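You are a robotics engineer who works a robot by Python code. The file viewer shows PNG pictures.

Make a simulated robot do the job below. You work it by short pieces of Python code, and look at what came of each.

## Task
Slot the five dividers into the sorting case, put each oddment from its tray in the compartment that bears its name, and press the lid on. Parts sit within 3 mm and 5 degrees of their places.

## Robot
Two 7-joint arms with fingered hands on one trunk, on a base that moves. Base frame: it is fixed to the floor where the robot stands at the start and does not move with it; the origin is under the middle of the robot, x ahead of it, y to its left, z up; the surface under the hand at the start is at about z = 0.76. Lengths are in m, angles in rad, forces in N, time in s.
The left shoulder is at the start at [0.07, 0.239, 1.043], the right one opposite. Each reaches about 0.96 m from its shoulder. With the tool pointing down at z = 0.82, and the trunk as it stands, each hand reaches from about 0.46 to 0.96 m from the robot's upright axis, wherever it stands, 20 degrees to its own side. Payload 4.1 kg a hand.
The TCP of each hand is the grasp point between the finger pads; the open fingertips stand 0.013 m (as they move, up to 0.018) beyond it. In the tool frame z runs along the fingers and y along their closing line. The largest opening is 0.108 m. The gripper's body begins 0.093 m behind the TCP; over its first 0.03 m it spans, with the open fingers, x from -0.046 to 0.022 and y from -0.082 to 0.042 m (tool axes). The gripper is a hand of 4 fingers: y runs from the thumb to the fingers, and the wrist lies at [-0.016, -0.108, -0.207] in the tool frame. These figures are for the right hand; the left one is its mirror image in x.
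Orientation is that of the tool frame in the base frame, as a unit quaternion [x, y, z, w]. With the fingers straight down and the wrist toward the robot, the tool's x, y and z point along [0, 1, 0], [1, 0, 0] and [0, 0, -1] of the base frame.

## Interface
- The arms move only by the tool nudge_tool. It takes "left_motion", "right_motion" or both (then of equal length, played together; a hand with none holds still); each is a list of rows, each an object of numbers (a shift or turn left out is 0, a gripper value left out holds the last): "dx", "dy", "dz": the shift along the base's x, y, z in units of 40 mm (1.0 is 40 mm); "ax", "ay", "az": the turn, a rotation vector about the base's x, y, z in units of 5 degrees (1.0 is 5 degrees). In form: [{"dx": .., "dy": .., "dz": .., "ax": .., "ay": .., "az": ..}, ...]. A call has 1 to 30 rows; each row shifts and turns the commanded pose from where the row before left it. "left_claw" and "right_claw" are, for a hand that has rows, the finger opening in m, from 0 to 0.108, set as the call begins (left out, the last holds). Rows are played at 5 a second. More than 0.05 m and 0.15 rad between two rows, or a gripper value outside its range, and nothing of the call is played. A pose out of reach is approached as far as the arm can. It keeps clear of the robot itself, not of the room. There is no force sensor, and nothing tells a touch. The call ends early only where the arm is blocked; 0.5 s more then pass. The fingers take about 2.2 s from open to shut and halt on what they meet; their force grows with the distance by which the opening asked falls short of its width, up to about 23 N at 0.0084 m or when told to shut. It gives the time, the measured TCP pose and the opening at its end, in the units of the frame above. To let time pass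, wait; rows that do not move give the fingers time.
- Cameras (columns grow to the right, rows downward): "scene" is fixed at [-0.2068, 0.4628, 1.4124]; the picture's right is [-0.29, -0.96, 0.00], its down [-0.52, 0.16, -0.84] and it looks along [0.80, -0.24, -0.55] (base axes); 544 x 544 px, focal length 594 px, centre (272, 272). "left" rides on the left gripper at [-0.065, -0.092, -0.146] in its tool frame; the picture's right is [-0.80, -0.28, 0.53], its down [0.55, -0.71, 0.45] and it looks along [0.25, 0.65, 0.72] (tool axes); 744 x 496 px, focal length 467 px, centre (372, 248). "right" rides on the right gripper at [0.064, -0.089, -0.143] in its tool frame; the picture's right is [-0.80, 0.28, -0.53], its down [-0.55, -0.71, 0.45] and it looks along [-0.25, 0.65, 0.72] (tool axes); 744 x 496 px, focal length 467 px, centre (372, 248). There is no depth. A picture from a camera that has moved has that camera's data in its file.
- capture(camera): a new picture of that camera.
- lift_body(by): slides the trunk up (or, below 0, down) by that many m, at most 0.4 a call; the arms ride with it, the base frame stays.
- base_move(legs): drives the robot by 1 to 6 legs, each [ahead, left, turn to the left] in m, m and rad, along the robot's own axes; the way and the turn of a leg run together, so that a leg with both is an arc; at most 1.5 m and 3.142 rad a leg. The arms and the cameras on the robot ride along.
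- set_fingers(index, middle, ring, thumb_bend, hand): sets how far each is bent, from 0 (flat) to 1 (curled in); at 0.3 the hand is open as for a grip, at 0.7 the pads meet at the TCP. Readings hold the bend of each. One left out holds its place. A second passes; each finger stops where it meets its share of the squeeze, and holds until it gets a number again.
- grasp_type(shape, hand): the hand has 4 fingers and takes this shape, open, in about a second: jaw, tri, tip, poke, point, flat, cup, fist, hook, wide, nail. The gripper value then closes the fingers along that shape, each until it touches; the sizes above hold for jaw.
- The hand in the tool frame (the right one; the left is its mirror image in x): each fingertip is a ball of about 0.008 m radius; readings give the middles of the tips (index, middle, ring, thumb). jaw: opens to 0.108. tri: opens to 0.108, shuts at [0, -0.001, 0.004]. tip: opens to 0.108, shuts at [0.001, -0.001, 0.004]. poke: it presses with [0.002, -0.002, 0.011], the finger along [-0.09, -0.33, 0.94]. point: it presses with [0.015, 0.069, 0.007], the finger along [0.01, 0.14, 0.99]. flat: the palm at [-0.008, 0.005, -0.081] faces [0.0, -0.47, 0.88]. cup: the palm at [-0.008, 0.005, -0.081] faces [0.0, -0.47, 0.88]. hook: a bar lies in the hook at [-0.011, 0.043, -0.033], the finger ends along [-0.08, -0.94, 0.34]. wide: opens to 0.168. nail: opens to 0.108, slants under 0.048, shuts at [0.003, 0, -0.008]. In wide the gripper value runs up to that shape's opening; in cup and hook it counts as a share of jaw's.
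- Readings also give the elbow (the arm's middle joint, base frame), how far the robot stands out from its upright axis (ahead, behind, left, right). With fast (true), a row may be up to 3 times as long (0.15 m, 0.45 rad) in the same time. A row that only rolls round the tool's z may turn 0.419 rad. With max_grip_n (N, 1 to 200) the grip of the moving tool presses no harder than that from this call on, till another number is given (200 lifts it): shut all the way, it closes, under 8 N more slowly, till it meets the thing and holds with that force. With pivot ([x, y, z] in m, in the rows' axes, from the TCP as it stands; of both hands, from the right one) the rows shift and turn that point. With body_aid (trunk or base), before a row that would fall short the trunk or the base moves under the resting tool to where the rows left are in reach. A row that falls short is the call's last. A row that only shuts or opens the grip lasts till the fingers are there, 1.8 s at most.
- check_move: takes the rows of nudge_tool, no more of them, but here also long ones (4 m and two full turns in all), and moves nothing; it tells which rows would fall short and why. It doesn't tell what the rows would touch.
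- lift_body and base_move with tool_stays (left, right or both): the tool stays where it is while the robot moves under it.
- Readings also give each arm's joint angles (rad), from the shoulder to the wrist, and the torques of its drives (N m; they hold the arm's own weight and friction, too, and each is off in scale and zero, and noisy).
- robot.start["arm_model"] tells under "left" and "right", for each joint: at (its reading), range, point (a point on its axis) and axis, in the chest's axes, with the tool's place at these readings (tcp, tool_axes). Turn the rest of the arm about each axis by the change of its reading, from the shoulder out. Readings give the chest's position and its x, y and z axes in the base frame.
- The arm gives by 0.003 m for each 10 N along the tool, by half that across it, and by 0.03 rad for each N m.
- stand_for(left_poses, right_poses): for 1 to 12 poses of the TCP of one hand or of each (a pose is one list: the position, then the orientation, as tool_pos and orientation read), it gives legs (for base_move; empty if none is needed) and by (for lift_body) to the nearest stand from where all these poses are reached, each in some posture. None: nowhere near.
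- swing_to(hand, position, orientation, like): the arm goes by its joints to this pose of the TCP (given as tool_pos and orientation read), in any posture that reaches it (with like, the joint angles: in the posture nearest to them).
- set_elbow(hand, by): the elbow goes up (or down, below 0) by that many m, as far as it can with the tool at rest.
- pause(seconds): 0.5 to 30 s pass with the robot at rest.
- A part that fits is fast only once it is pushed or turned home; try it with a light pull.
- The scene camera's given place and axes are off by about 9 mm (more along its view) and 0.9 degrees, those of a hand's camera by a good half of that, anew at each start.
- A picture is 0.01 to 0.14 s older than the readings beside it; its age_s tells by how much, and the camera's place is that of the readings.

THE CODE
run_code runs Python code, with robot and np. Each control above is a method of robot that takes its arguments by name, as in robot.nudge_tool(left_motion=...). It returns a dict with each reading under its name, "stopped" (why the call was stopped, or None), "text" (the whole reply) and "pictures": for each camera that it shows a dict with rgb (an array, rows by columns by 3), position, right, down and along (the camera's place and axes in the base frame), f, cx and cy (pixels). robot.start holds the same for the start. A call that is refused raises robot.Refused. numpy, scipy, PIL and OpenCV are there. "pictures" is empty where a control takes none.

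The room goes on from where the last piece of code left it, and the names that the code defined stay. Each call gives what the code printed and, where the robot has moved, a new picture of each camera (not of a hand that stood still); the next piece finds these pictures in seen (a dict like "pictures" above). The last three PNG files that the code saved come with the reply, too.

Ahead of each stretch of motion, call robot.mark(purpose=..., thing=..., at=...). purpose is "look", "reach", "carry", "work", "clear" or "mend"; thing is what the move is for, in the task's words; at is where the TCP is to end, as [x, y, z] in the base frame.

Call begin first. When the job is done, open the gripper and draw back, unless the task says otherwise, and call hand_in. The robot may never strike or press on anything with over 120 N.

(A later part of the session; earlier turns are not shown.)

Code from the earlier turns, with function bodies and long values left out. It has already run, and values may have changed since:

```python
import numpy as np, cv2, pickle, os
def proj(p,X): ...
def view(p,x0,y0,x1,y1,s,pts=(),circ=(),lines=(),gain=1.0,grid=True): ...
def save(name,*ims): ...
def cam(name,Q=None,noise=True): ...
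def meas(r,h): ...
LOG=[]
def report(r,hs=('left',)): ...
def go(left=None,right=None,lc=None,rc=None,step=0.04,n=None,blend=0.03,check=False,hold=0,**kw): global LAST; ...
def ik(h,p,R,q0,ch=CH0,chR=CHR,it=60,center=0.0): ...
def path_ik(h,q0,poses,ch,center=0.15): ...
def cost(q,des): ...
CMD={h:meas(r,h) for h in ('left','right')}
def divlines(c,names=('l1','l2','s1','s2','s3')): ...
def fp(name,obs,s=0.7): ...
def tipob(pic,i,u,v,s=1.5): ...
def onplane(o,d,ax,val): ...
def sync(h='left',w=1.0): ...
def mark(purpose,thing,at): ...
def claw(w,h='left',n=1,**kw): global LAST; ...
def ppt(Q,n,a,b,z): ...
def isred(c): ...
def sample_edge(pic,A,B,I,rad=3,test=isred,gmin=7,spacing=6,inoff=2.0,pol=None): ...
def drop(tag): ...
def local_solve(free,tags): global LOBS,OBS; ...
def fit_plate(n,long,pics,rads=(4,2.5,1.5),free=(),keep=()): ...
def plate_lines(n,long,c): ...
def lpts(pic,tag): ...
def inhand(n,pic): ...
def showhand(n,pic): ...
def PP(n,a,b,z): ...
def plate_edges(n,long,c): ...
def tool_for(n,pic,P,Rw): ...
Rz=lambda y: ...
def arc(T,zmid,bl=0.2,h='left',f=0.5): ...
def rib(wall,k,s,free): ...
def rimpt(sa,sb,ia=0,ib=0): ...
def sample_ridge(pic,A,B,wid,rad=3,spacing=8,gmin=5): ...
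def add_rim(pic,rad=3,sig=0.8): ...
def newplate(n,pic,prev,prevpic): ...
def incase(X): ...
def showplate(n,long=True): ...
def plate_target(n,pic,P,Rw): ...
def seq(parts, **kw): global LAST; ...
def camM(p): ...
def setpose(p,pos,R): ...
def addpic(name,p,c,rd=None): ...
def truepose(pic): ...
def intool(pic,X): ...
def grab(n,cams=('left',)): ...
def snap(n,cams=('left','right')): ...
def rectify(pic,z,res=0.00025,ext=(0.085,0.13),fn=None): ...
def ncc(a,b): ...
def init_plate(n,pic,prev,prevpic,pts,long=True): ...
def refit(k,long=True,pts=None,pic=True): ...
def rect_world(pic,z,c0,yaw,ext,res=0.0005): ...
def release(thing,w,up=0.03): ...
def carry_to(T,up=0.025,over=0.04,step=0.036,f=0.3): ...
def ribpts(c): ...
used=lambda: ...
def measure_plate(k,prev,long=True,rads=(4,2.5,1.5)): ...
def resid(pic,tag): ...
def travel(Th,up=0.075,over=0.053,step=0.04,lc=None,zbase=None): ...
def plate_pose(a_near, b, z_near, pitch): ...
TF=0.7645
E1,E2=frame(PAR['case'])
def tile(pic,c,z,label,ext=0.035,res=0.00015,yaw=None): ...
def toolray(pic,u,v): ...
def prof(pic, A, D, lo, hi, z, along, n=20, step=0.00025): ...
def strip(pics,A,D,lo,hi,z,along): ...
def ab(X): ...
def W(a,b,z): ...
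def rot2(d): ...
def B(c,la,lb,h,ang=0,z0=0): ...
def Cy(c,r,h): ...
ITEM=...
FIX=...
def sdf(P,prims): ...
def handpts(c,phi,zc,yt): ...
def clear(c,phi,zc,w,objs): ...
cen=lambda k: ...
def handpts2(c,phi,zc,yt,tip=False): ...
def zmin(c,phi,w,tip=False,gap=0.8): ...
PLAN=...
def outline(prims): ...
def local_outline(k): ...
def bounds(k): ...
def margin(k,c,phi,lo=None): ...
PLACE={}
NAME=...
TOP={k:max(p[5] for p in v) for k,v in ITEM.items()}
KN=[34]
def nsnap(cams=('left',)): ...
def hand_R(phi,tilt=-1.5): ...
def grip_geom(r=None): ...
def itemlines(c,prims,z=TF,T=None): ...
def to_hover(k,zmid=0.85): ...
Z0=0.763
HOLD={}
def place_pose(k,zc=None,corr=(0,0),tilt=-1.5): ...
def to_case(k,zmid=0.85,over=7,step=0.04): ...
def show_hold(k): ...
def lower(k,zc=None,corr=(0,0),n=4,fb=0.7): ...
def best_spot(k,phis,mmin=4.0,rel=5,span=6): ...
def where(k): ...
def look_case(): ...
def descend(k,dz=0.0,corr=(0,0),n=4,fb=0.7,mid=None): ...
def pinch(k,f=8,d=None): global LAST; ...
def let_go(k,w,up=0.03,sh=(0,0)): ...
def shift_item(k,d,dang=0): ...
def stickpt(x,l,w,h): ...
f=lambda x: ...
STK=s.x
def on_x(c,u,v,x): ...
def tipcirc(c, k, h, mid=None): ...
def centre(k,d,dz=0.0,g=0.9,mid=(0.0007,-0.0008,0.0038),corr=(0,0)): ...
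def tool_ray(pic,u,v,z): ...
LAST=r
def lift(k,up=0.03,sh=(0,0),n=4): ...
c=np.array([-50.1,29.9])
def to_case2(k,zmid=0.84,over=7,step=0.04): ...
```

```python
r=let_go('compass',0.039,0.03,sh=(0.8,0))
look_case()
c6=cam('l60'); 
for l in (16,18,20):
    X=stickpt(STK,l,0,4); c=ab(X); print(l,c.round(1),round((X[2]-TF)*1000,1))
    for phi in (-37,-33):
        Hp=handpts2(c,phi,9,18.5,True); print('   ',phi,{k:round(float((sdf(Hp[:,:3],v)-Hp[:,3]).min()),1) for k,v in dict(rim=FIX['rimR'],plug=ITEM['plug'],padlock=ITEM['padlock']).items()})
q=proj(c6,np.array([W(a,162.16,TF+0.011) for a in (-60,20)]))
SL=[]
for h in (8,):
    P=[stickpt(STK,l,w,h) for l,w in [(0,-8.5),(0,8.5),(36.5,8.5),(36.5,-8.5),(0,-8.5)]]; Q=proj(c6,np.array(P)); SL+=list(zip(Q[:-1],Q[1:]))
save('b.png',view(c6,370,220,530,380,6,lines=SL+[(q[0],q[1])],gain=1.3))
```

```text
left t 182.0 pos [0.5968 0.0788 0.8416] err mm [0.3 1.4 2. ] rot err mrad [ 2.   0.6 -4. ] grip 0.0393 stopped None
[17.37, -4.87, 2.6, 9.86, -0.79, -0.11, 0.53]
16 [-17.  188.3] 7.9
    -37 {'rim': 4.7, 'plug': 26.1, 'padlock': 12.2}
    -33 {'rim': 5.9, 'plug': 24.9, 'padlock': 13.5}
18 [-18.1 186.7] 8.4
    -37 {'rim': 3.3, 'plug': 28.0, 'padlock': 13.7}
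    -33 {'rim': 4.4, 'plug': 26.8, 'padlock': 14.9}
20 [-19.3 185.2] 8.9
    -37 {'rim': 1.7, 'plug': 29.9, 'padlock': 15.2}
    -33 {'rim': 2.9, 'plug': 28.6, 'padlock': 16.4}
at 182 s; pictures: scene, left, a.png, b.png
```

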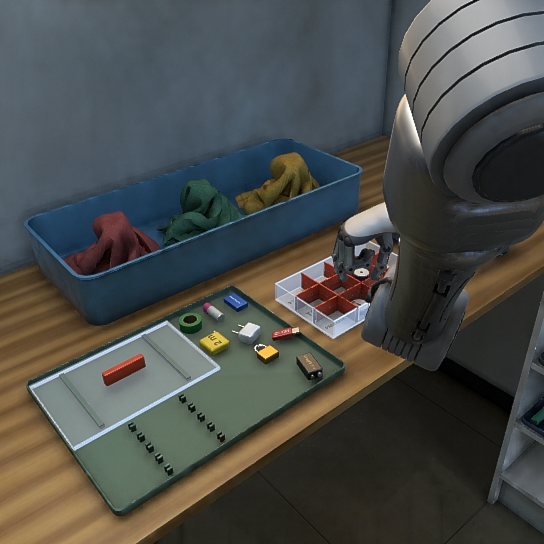

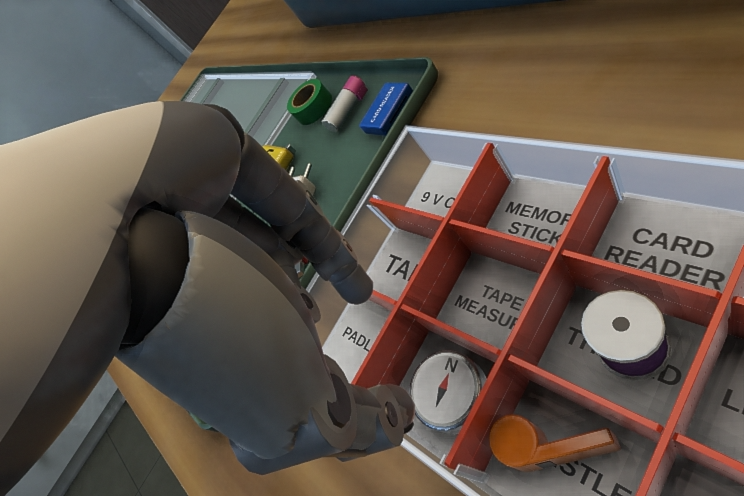

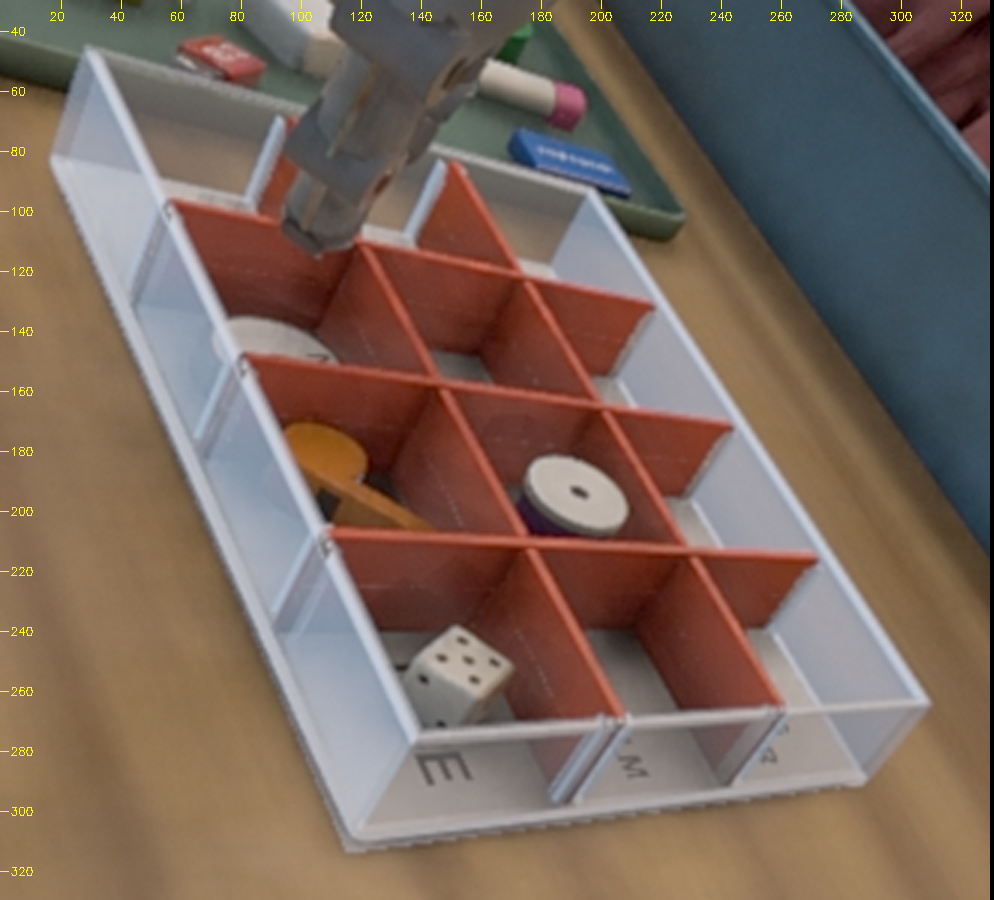

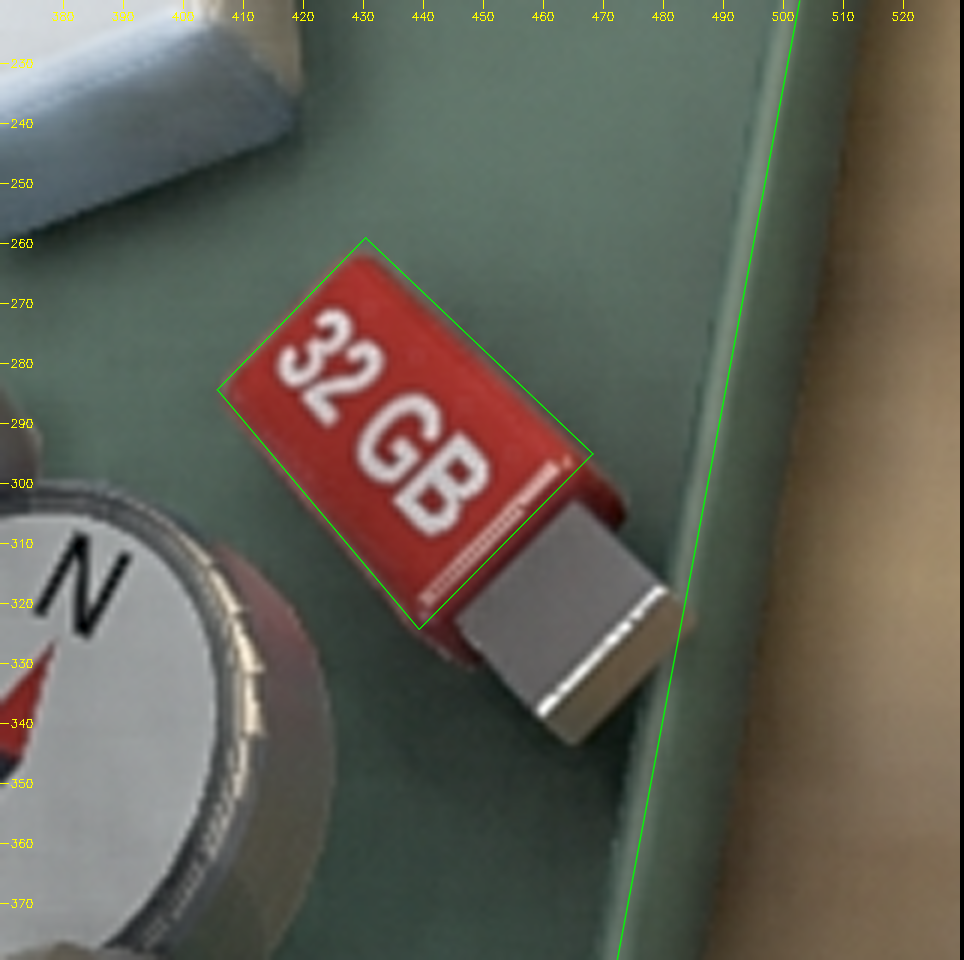

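```python
l0=19.0; cS=ab(stickpt(STK,l0,0,4)); ang=STK[2]; u,v=rot2(ang)
ITEM['stick']=[('b',cS+(18.25-l0)*0.97*u,18.25,8.2,0,8,ang),('b',cS+(42.3-l0)*0.97*u,6,6,1.5,6,ang)]
PLAN['stick']=(cS-cen('stick'),-36.5,9.2,21.5); TOP['stick']=17
out=[]
for phi in range(-40,41,5):
    for a in np.arange(42,59,1.5):
        for b in np.arange(28,42,1.5):
            m=margin('stick',np.array([a,b]),phi)
            if m>3.5: out.append((zmin(np.array([a,b]),phi,17,True),-m,phi,a,b))
out.sort(); print(np.round(out[:10],1))
k='stick'; off,phi,zc,w=PLAN[k]; R=hand_R(phi); p=CMD['left'][0]
mark('mend','memory stick',W(*cS,TF+0.013)); Ph=W(*cS,0.800)
r=go(left=[(np.r_[p[:2],0.845],None,0.03),(np.r_[Ph[:2],0.84],R,0.05),(Ph,R)],lc=w/1000,step=0.042); print(r['left_fingertips'])
n=nsnap(); c_=cam('l%d'%n)
def sticklines(c,T=lambda X:X):
    out=[]
    for h in (8,0):
        P=np.array([stickpt(STK,l,w,h) for l,w in [(0,-8.2),(0,8.2),(36.5,8.2),(36.5,-8.2),(0,-8.2)]]); Q=proj(c,T(P)); out+=list(zip(Q[:-1],Q[1:]))
    P=np.array([stickpt(STK,l,w,6.2) for l,w in [(36.5,-6),(48,-6),(48,6),(36.5,6)]]); Q=proj(c,T(P)); out+=list(zip(Q[:-1],Q[1:]))
    return out
save('a.png',view(c_,280,250,540,470,4,lines=sticklines(c_)+tipcirc(c_,'stick',8),gain=1.3))
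```

```text
[[ 34.   -3.6 -35.   51.   32.5]
 [ 34.   -3.6 -35.   51.   34. ]
 [ 34.5  -3.6  35.   49.5  32.5]
 [ 34.5  -3.6  35.   49.5  34. ]
 [ 35.   -3.9 -30.   49.5  34. ]
 [ 35.   -3.6 -30.   49.5  32.5]
 [ 36.   -4.2 -30.   51.   34. ]
 [ 36.   -4.1  30.   49.5  34. ]
 [ 36.   -4.   30.   51.   34. ]
 [ 36.   -3.6 -30.   51.   32.5]]
left t 186.2 pos [0.5615 0.2327 0.8   ] err mm [0.  0.4 0. ] rot err mrad [ 2.8 -2.6 -0.6] grip 0.0202 stopped None
[[0.0002, 0.0182, 0.0042], [0.008, -0.0036, -0.051], [0.0268, -0.0078, -0.0598], [0.0009, -0.0198, 0.0027]]
at 186 s; pictures: scene, left, a.png
```

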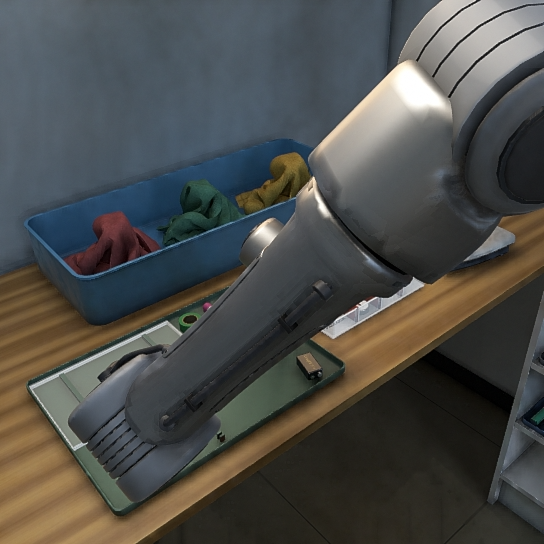

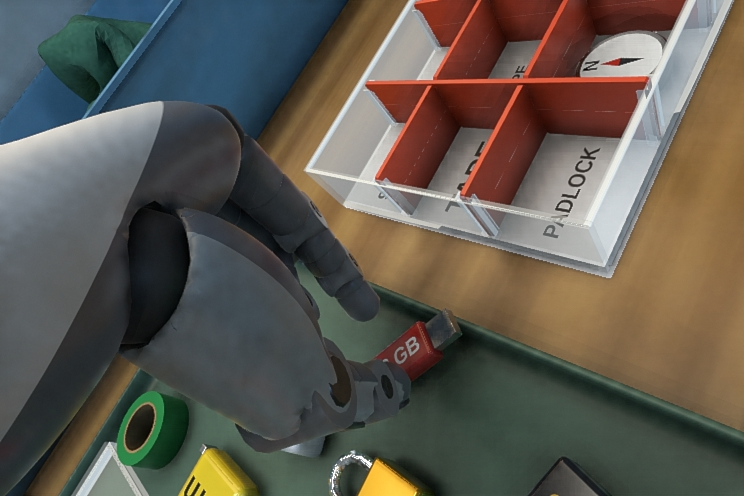

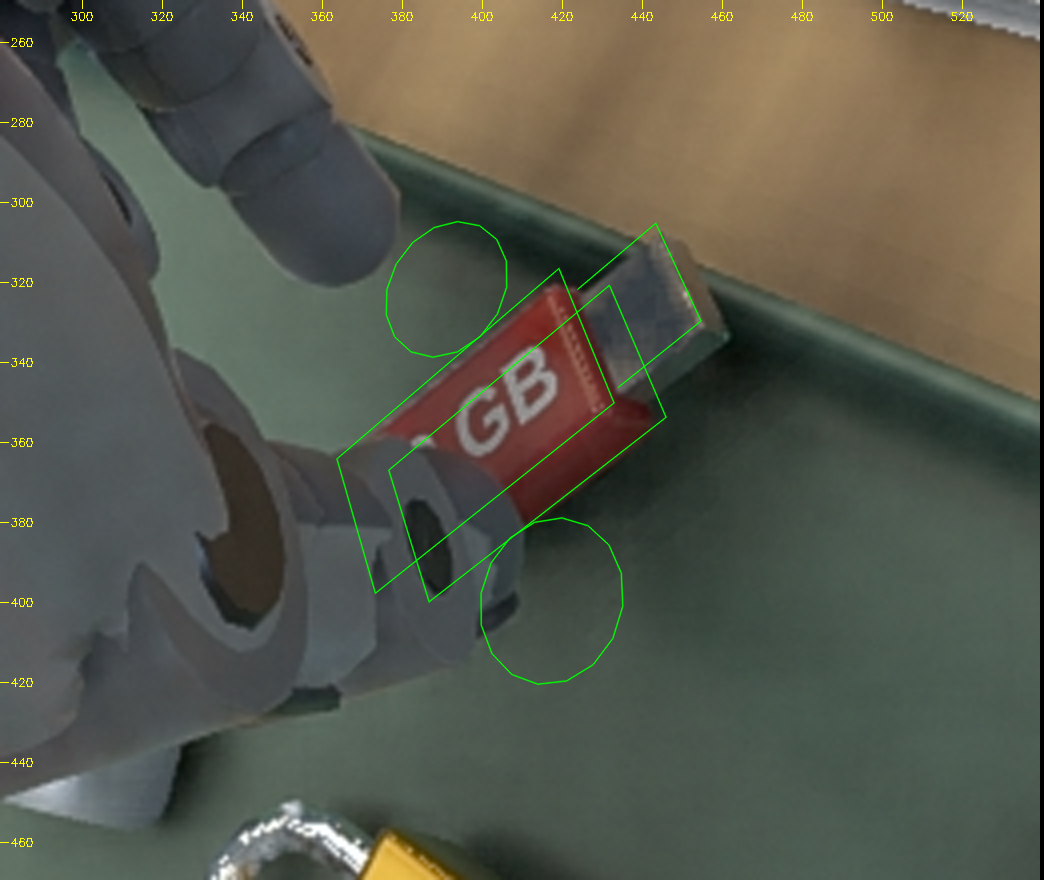

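```python
d=descend('stick',mid=[0.0003,-0.001,0.0036],fb=0.5)
n=nsnap(); c_=cam('l%d'%n); print(LAST['left_fingertips'],LAST['left_joint torques'])
save('a.png',view(c_,280,250,540,470,4,lines=sticklines(c_),gain=1.3))
```

```text
left t 187.2 pos [0.5612 0.2305 0.7782] err mm [-1.1 -1.1  0.9] rot err mrad [ 3.2  0.2 -3.5] grip 0.0206 stopped None
pinch off by [-1.5 -0.8] height 10.1
[[0.0002, 0.0182, 0.0042], [0.008, -0.0036, -0.051], [0.0268, -0.0078, -0.0598], [0.0015, -0.0207, 0.0037]] [11.47, 13.95, 9.53, 8.16, -0.57, 0.5, 0.39]
at 187 s; pictures: scene, left, a.png
```

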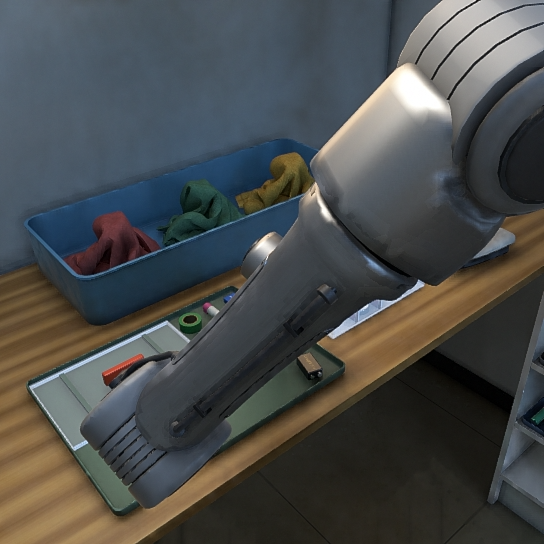

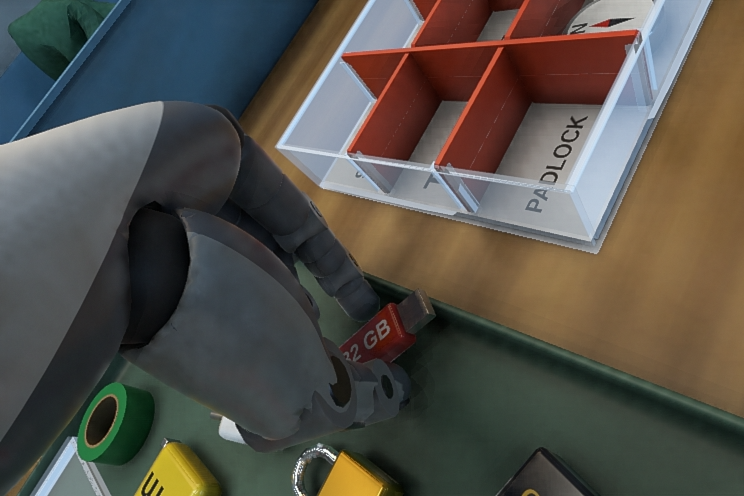

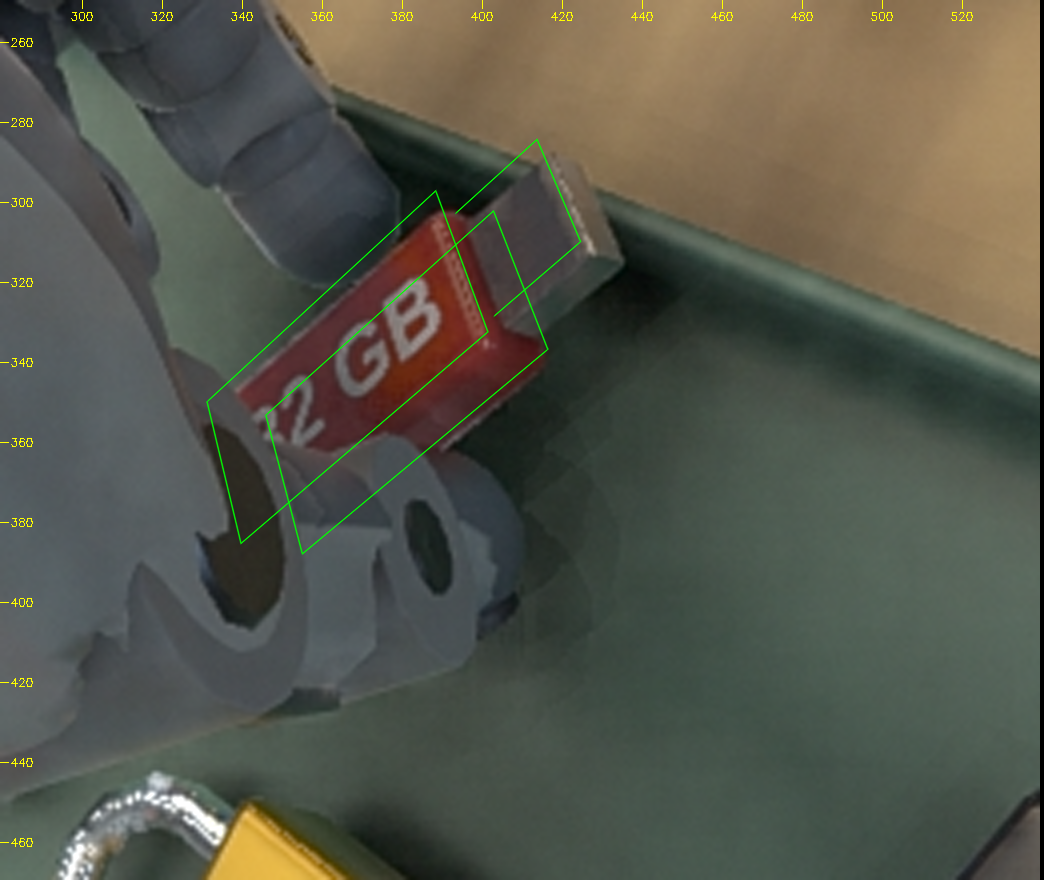

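```python
def close(k,sh=(0,0,0),f=8,lines=None):
    global LAST
    p,R=CMD['left']; s=np.r_[(sh[0]*E1+sh[1]*E2)[:2],sh[2]]/1000
    rows=[dict(zip(['dx','dy','dz'],map(float,s/0.04)))]+[{'dx':0.0}]*3 if np.linalg.norm(s)>0 else [{'dx':0.0}]
    r=robot.nudge_tool(left_motion=rows,left_claw=0.0,max_grip_n=f); CMD['left']=(p+s,R); LAST=r; LOG.append(r); report(r); print(r['left_fingertips'],r['left_joint torques'])
    n=nsnap(); c_=cam('l%d'%n)
    save('a.png',view(c_,280,250,540,470,4,lines=(lines or (lambda c:itemlines(c,ITEM[k])))(c_),gain=1.3))
close('stick',(0,0,-0.8),lines=sticklines)
```

```text
left t 189.1 pos [0.5608 0.23   0.7779] err mm [-1.5 -1.6  1.4] rot err mrad [ 6.  -0.2 -3.4] grip 0.0136 stopped None
[[-0.0009, 0.0145, 0.0037], [0.0088, -0.0026, -0.0627], [0.0269, -0.0057, -0.0701], [-0.0002, -0.0154, 0.0031]] [10.28, 13.26, 8.41, 7.96, -0.38, 0.5, 0.5]
at 189 s; pictures: scene, left, a.png
```

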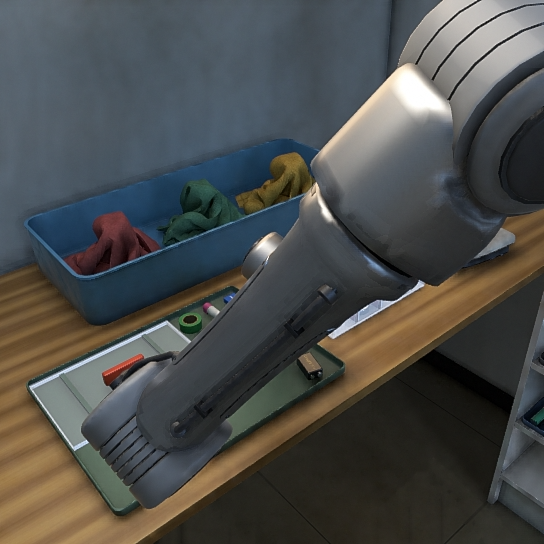

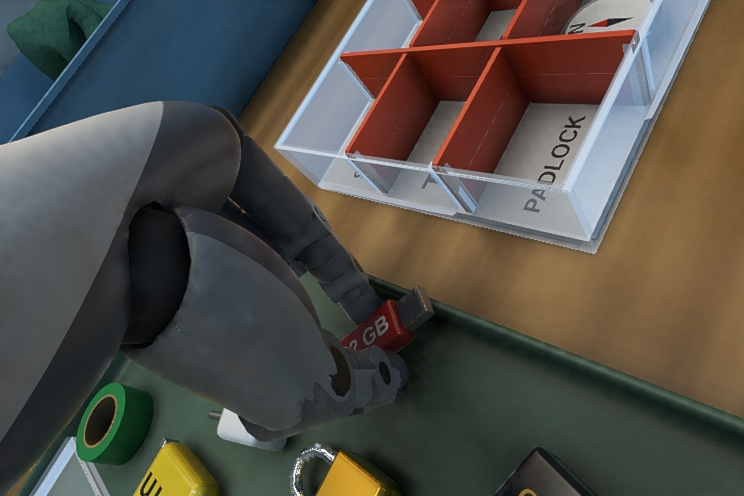

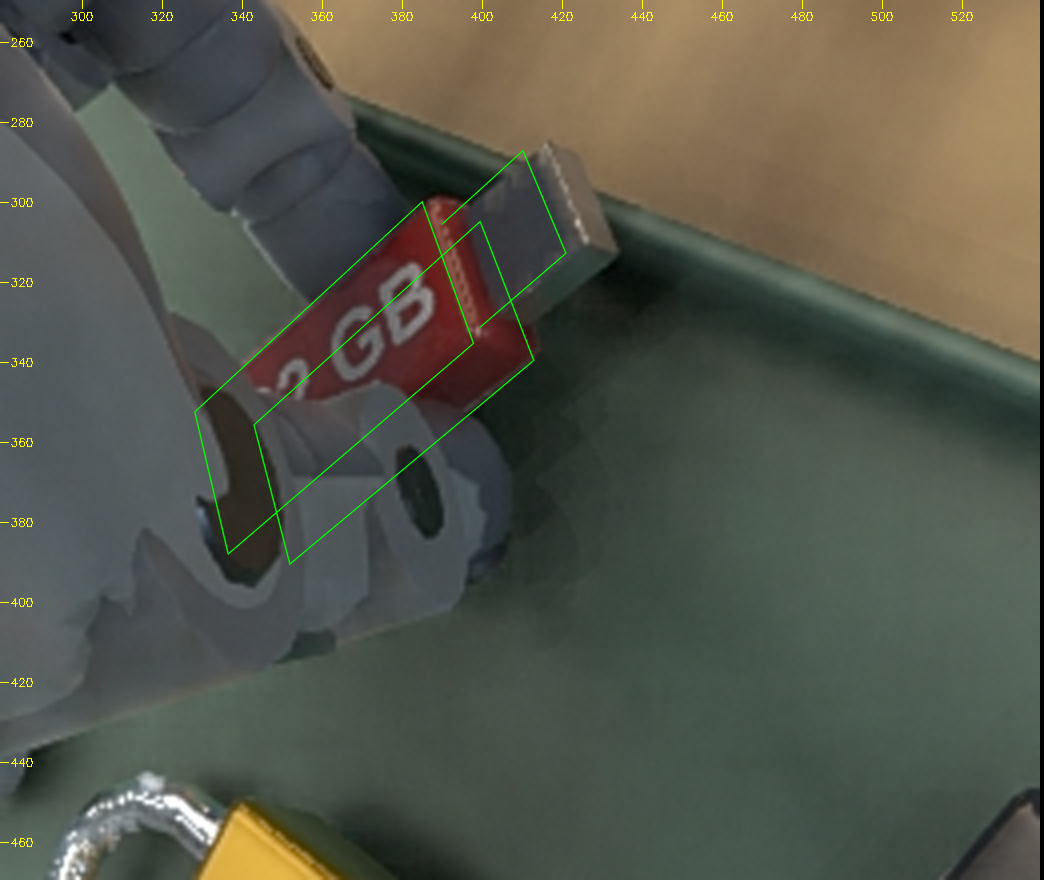

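```python
PLACE['stick']=(-30,np.array([50.2,33.7]),4.0,36.0)
lift('stick',0.032)
```

```text
left t 190.4 pos [0.5627 0.2299 0.8085] err mm [ 0.4 -1.7 -0. ] rot err mrad [ 1.9  1.7 -0.7] grip 0.0133 stopped None
[[-0.0009, 0.0145, 0.0037], [0.009, -0.0014, -0.0631], [0.0268, -0.0042, -0.0712], [-0.0002, -0.0154, 0.0031]]
at 190 s; pictures: scene, left, a.png
```

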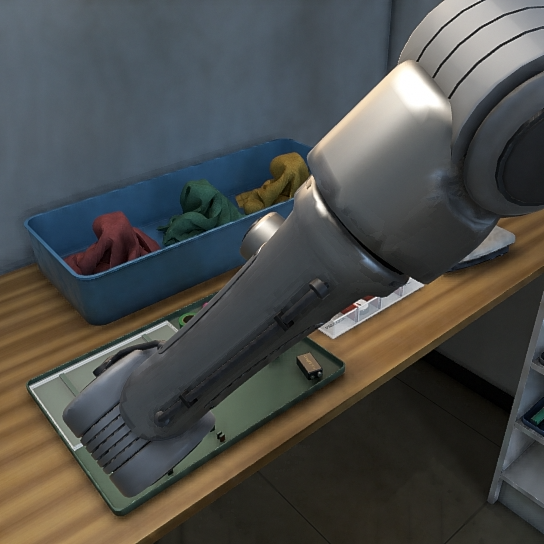

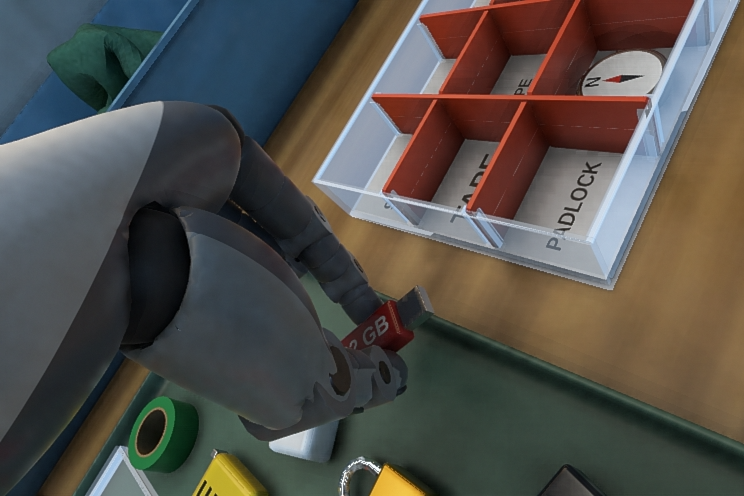

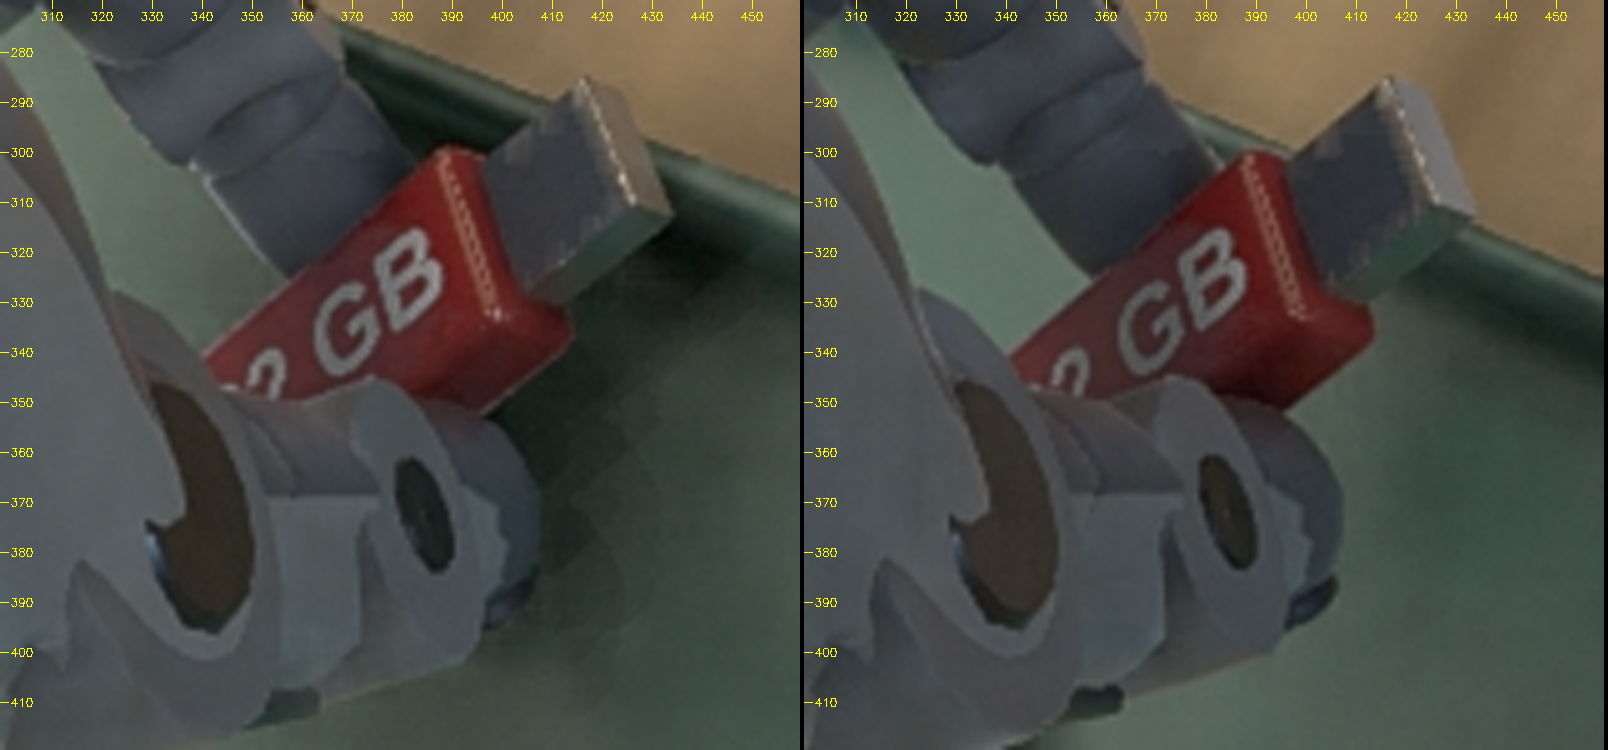

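```python
to_case2('stick',zmid=0.835)
n=KN[0]; c_=cam('l%d'%n); cr=cam('r%d'%n)
def heldT(k):
    p0,R0=HOLD[k]['grip']; p1,R1=meas(LAST,'left'); return lambda X:p1+(R1*R0.inv()).apply(X-p0)
def compbox(c,k,z=0.036):
    (a0,a1),(b0,b1)=bounds(k); q=proj(c,np.array([W(a,b,Z0+z) for a,b in [(a0,b0),(a1,b0),(a1,b1),(a0,b1),(a0,b0)]])); return list(zip(q[:-1],q[1:]))
T=heldT('stick')
save('a.png',view(c_,270,240,520,460,4,lines=sticklines(c_,T)+compbox(c_,'stick'),gain=1.3),view(cr,150,80,270,190,8,lines=sticklines(cr,T)+compbox(cr,'stick'),gain=1.5))
for P in [(0,-8.2,0),(0,8.2,0),(0,-8.2,8),(0,8.2,8),(48,-6,1.8),(48,6,1.8),(36.5,8.2,0),(36.5,-8.2,0)]: print(P,(incase(T(stickpt(STK,*P)))*1000).round(1))
print(bounds('stick'))
```

```text
left t 192.5 pos [0.6847 0.1181 0.8209] err mm [-0.2 -1.6  0.6] rot err mrad [ 5.6 -3.9 -1.8] grip 0.0132 stopped None
[[-0.0009, 0.0145, 0.0037], [0.009, -0.0014, -0.0631], [0.0268, -0.0042, -0.0712], [-0.0002, -0.0154, 0.0031]]
pinch at [49.3 32.3] want [50.2 33.7] height over floor 51.9
(0, -8.2, 0) [53.  53.7 44.4]
(0, 8.2, 0) [67.2 45.5 44.5]
(0, -8.2, 8) [54.  55.5 52.2]
(0, 8.2, 8) [68.1 47.2 52.2]
(48, -6, 1.8) [31.6 12.9 58.2]
(48, 6, 1.8) [41.9  6.9 58.2]
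(36.5, 8.2, 0) [49.3 15.  53.6]
(36.5, -8.2, 0) [35.1 23.3 53.5]
((25.9, 74.3), (1.2, 58.7))
at 193 s; pictures: scene, left, a.png
```

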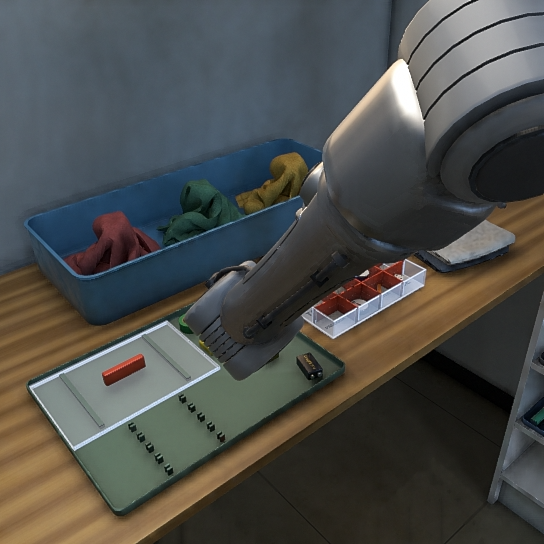

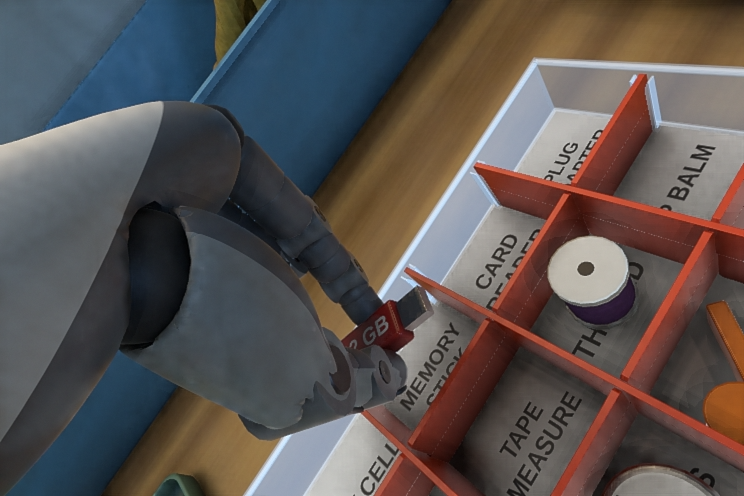

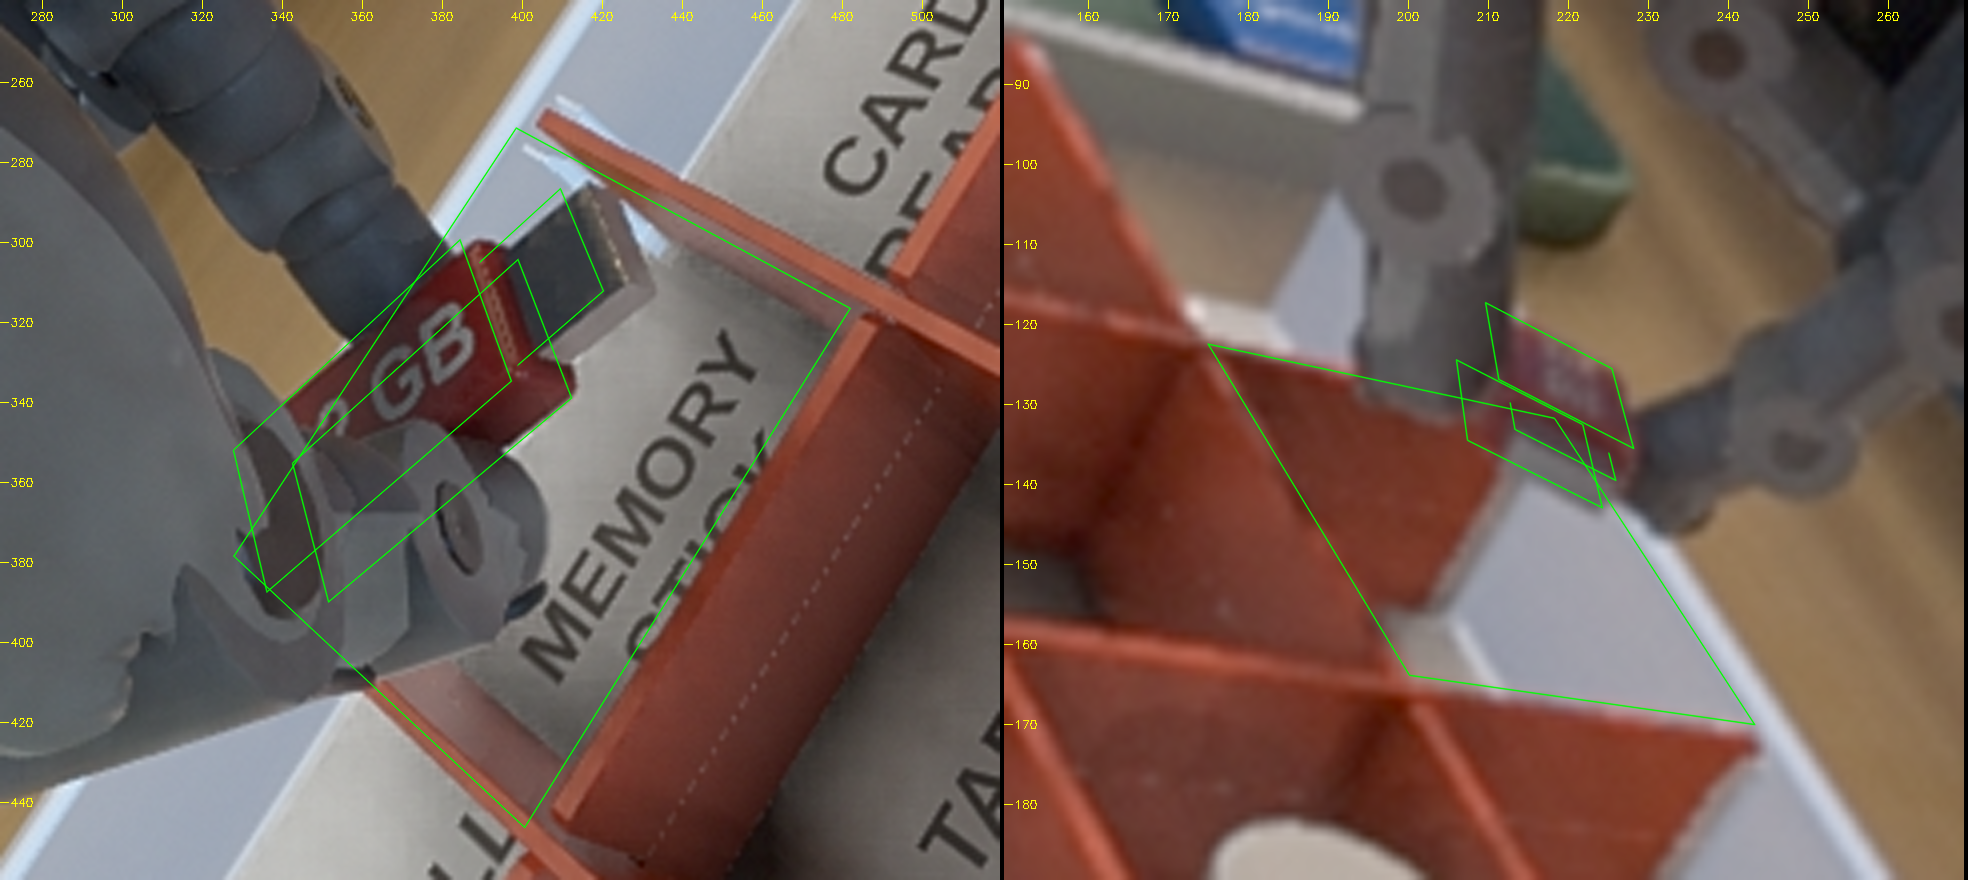

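```python
PLACE['stick']=(-30,np.array([49.9,33.0]),4.0,37.0)
lower('stick',n=3,fb=0.5)
n=KN[0]; c_=cam('l%d'%n); cr=cam('r%d'%n); T=heldT('stick')
save('a.png',view(c_,270,240,520,460,4,lines=compbox(c_,'stick'),gain=1.3),view(cr,150,80,270,190,8,lines=compbox(cr,'stick'),gain=1.5))
```

```text
left t 193.6 pos [0.6853 0.1192 0.8075] err mm [ 0.2 -0.6  1.5] rot err mrad [ 4.1 -5.3 -1.9] grip 0.0131 stopped None
pinch at [50.3 33.1] height over floor 38.5
[[-0.0009, 0.0145, 0.0037], [0.009, -0.0014, -0.0631], [0.0268, -0.0042, -0.0712], [-0.0002, -0.0154, 0.0031]]
at 194 s; pictures: scene, left, a.png
```

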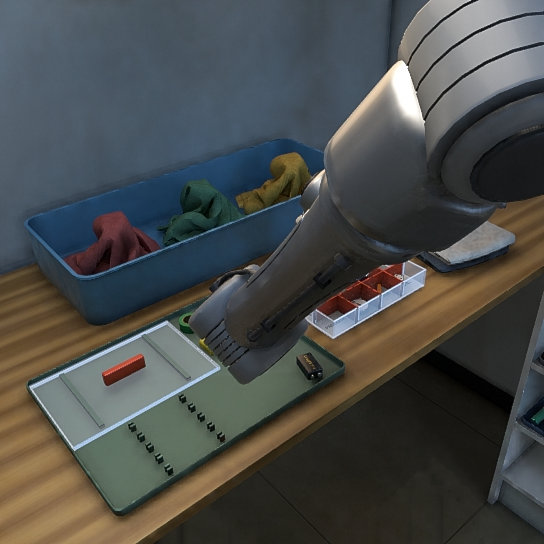

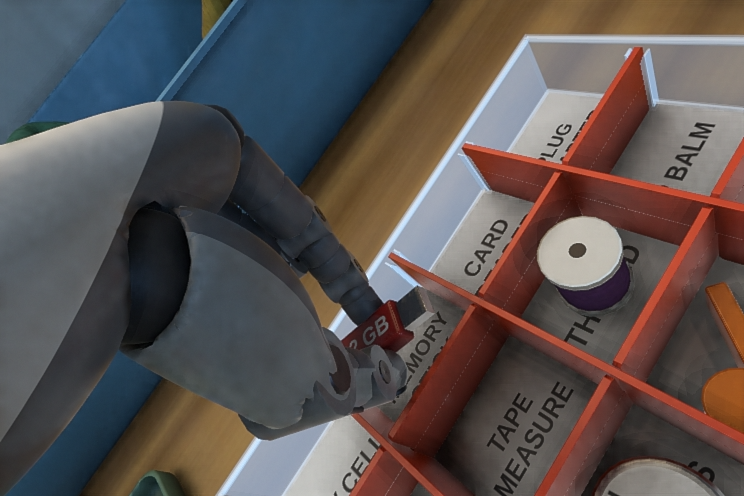

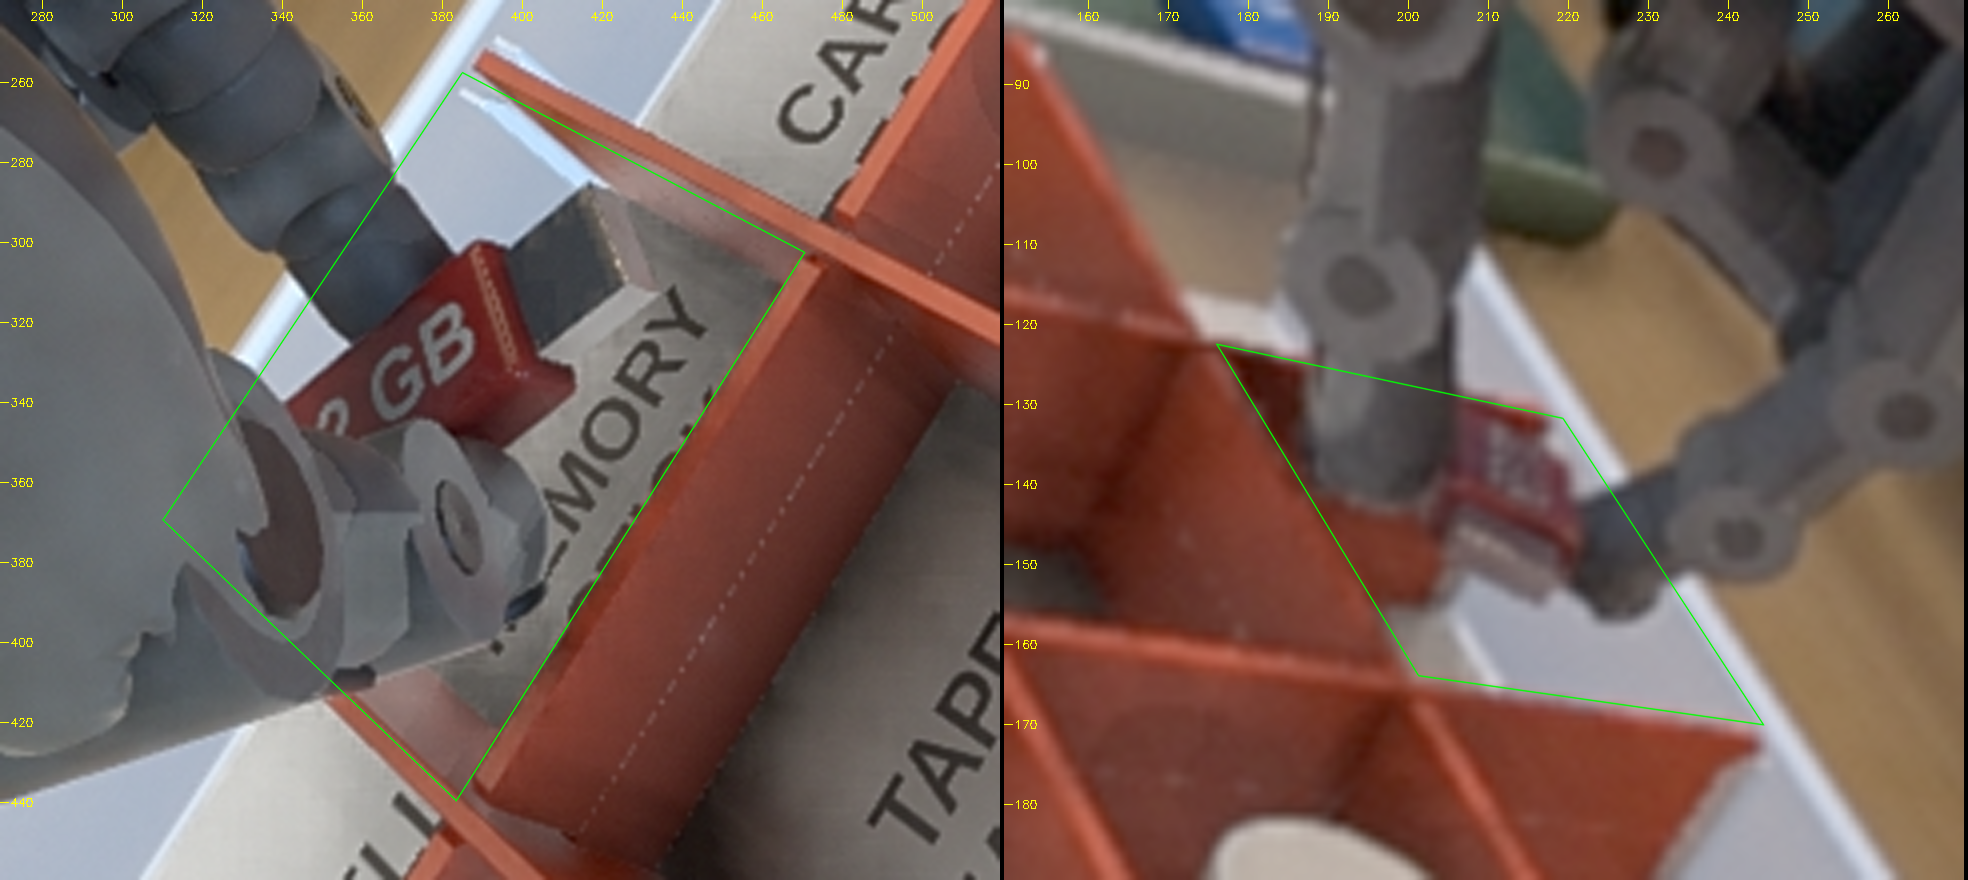

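```python
r=let_go('stick',0.021,0.035)
look_case()
```

```text
left t 195.7 pos [0.6845 0.1168 0.8421] err mm [-0.6 -3.   1.1] rot err mrad [ 2.8 -3.8 -1.9] grip 0.0209 stopped None
[20.37, 8.52, 9.56, 8.78, -0.63, 0.46, 0.43]
at 196 s; pictures: scene, left, a.png
```

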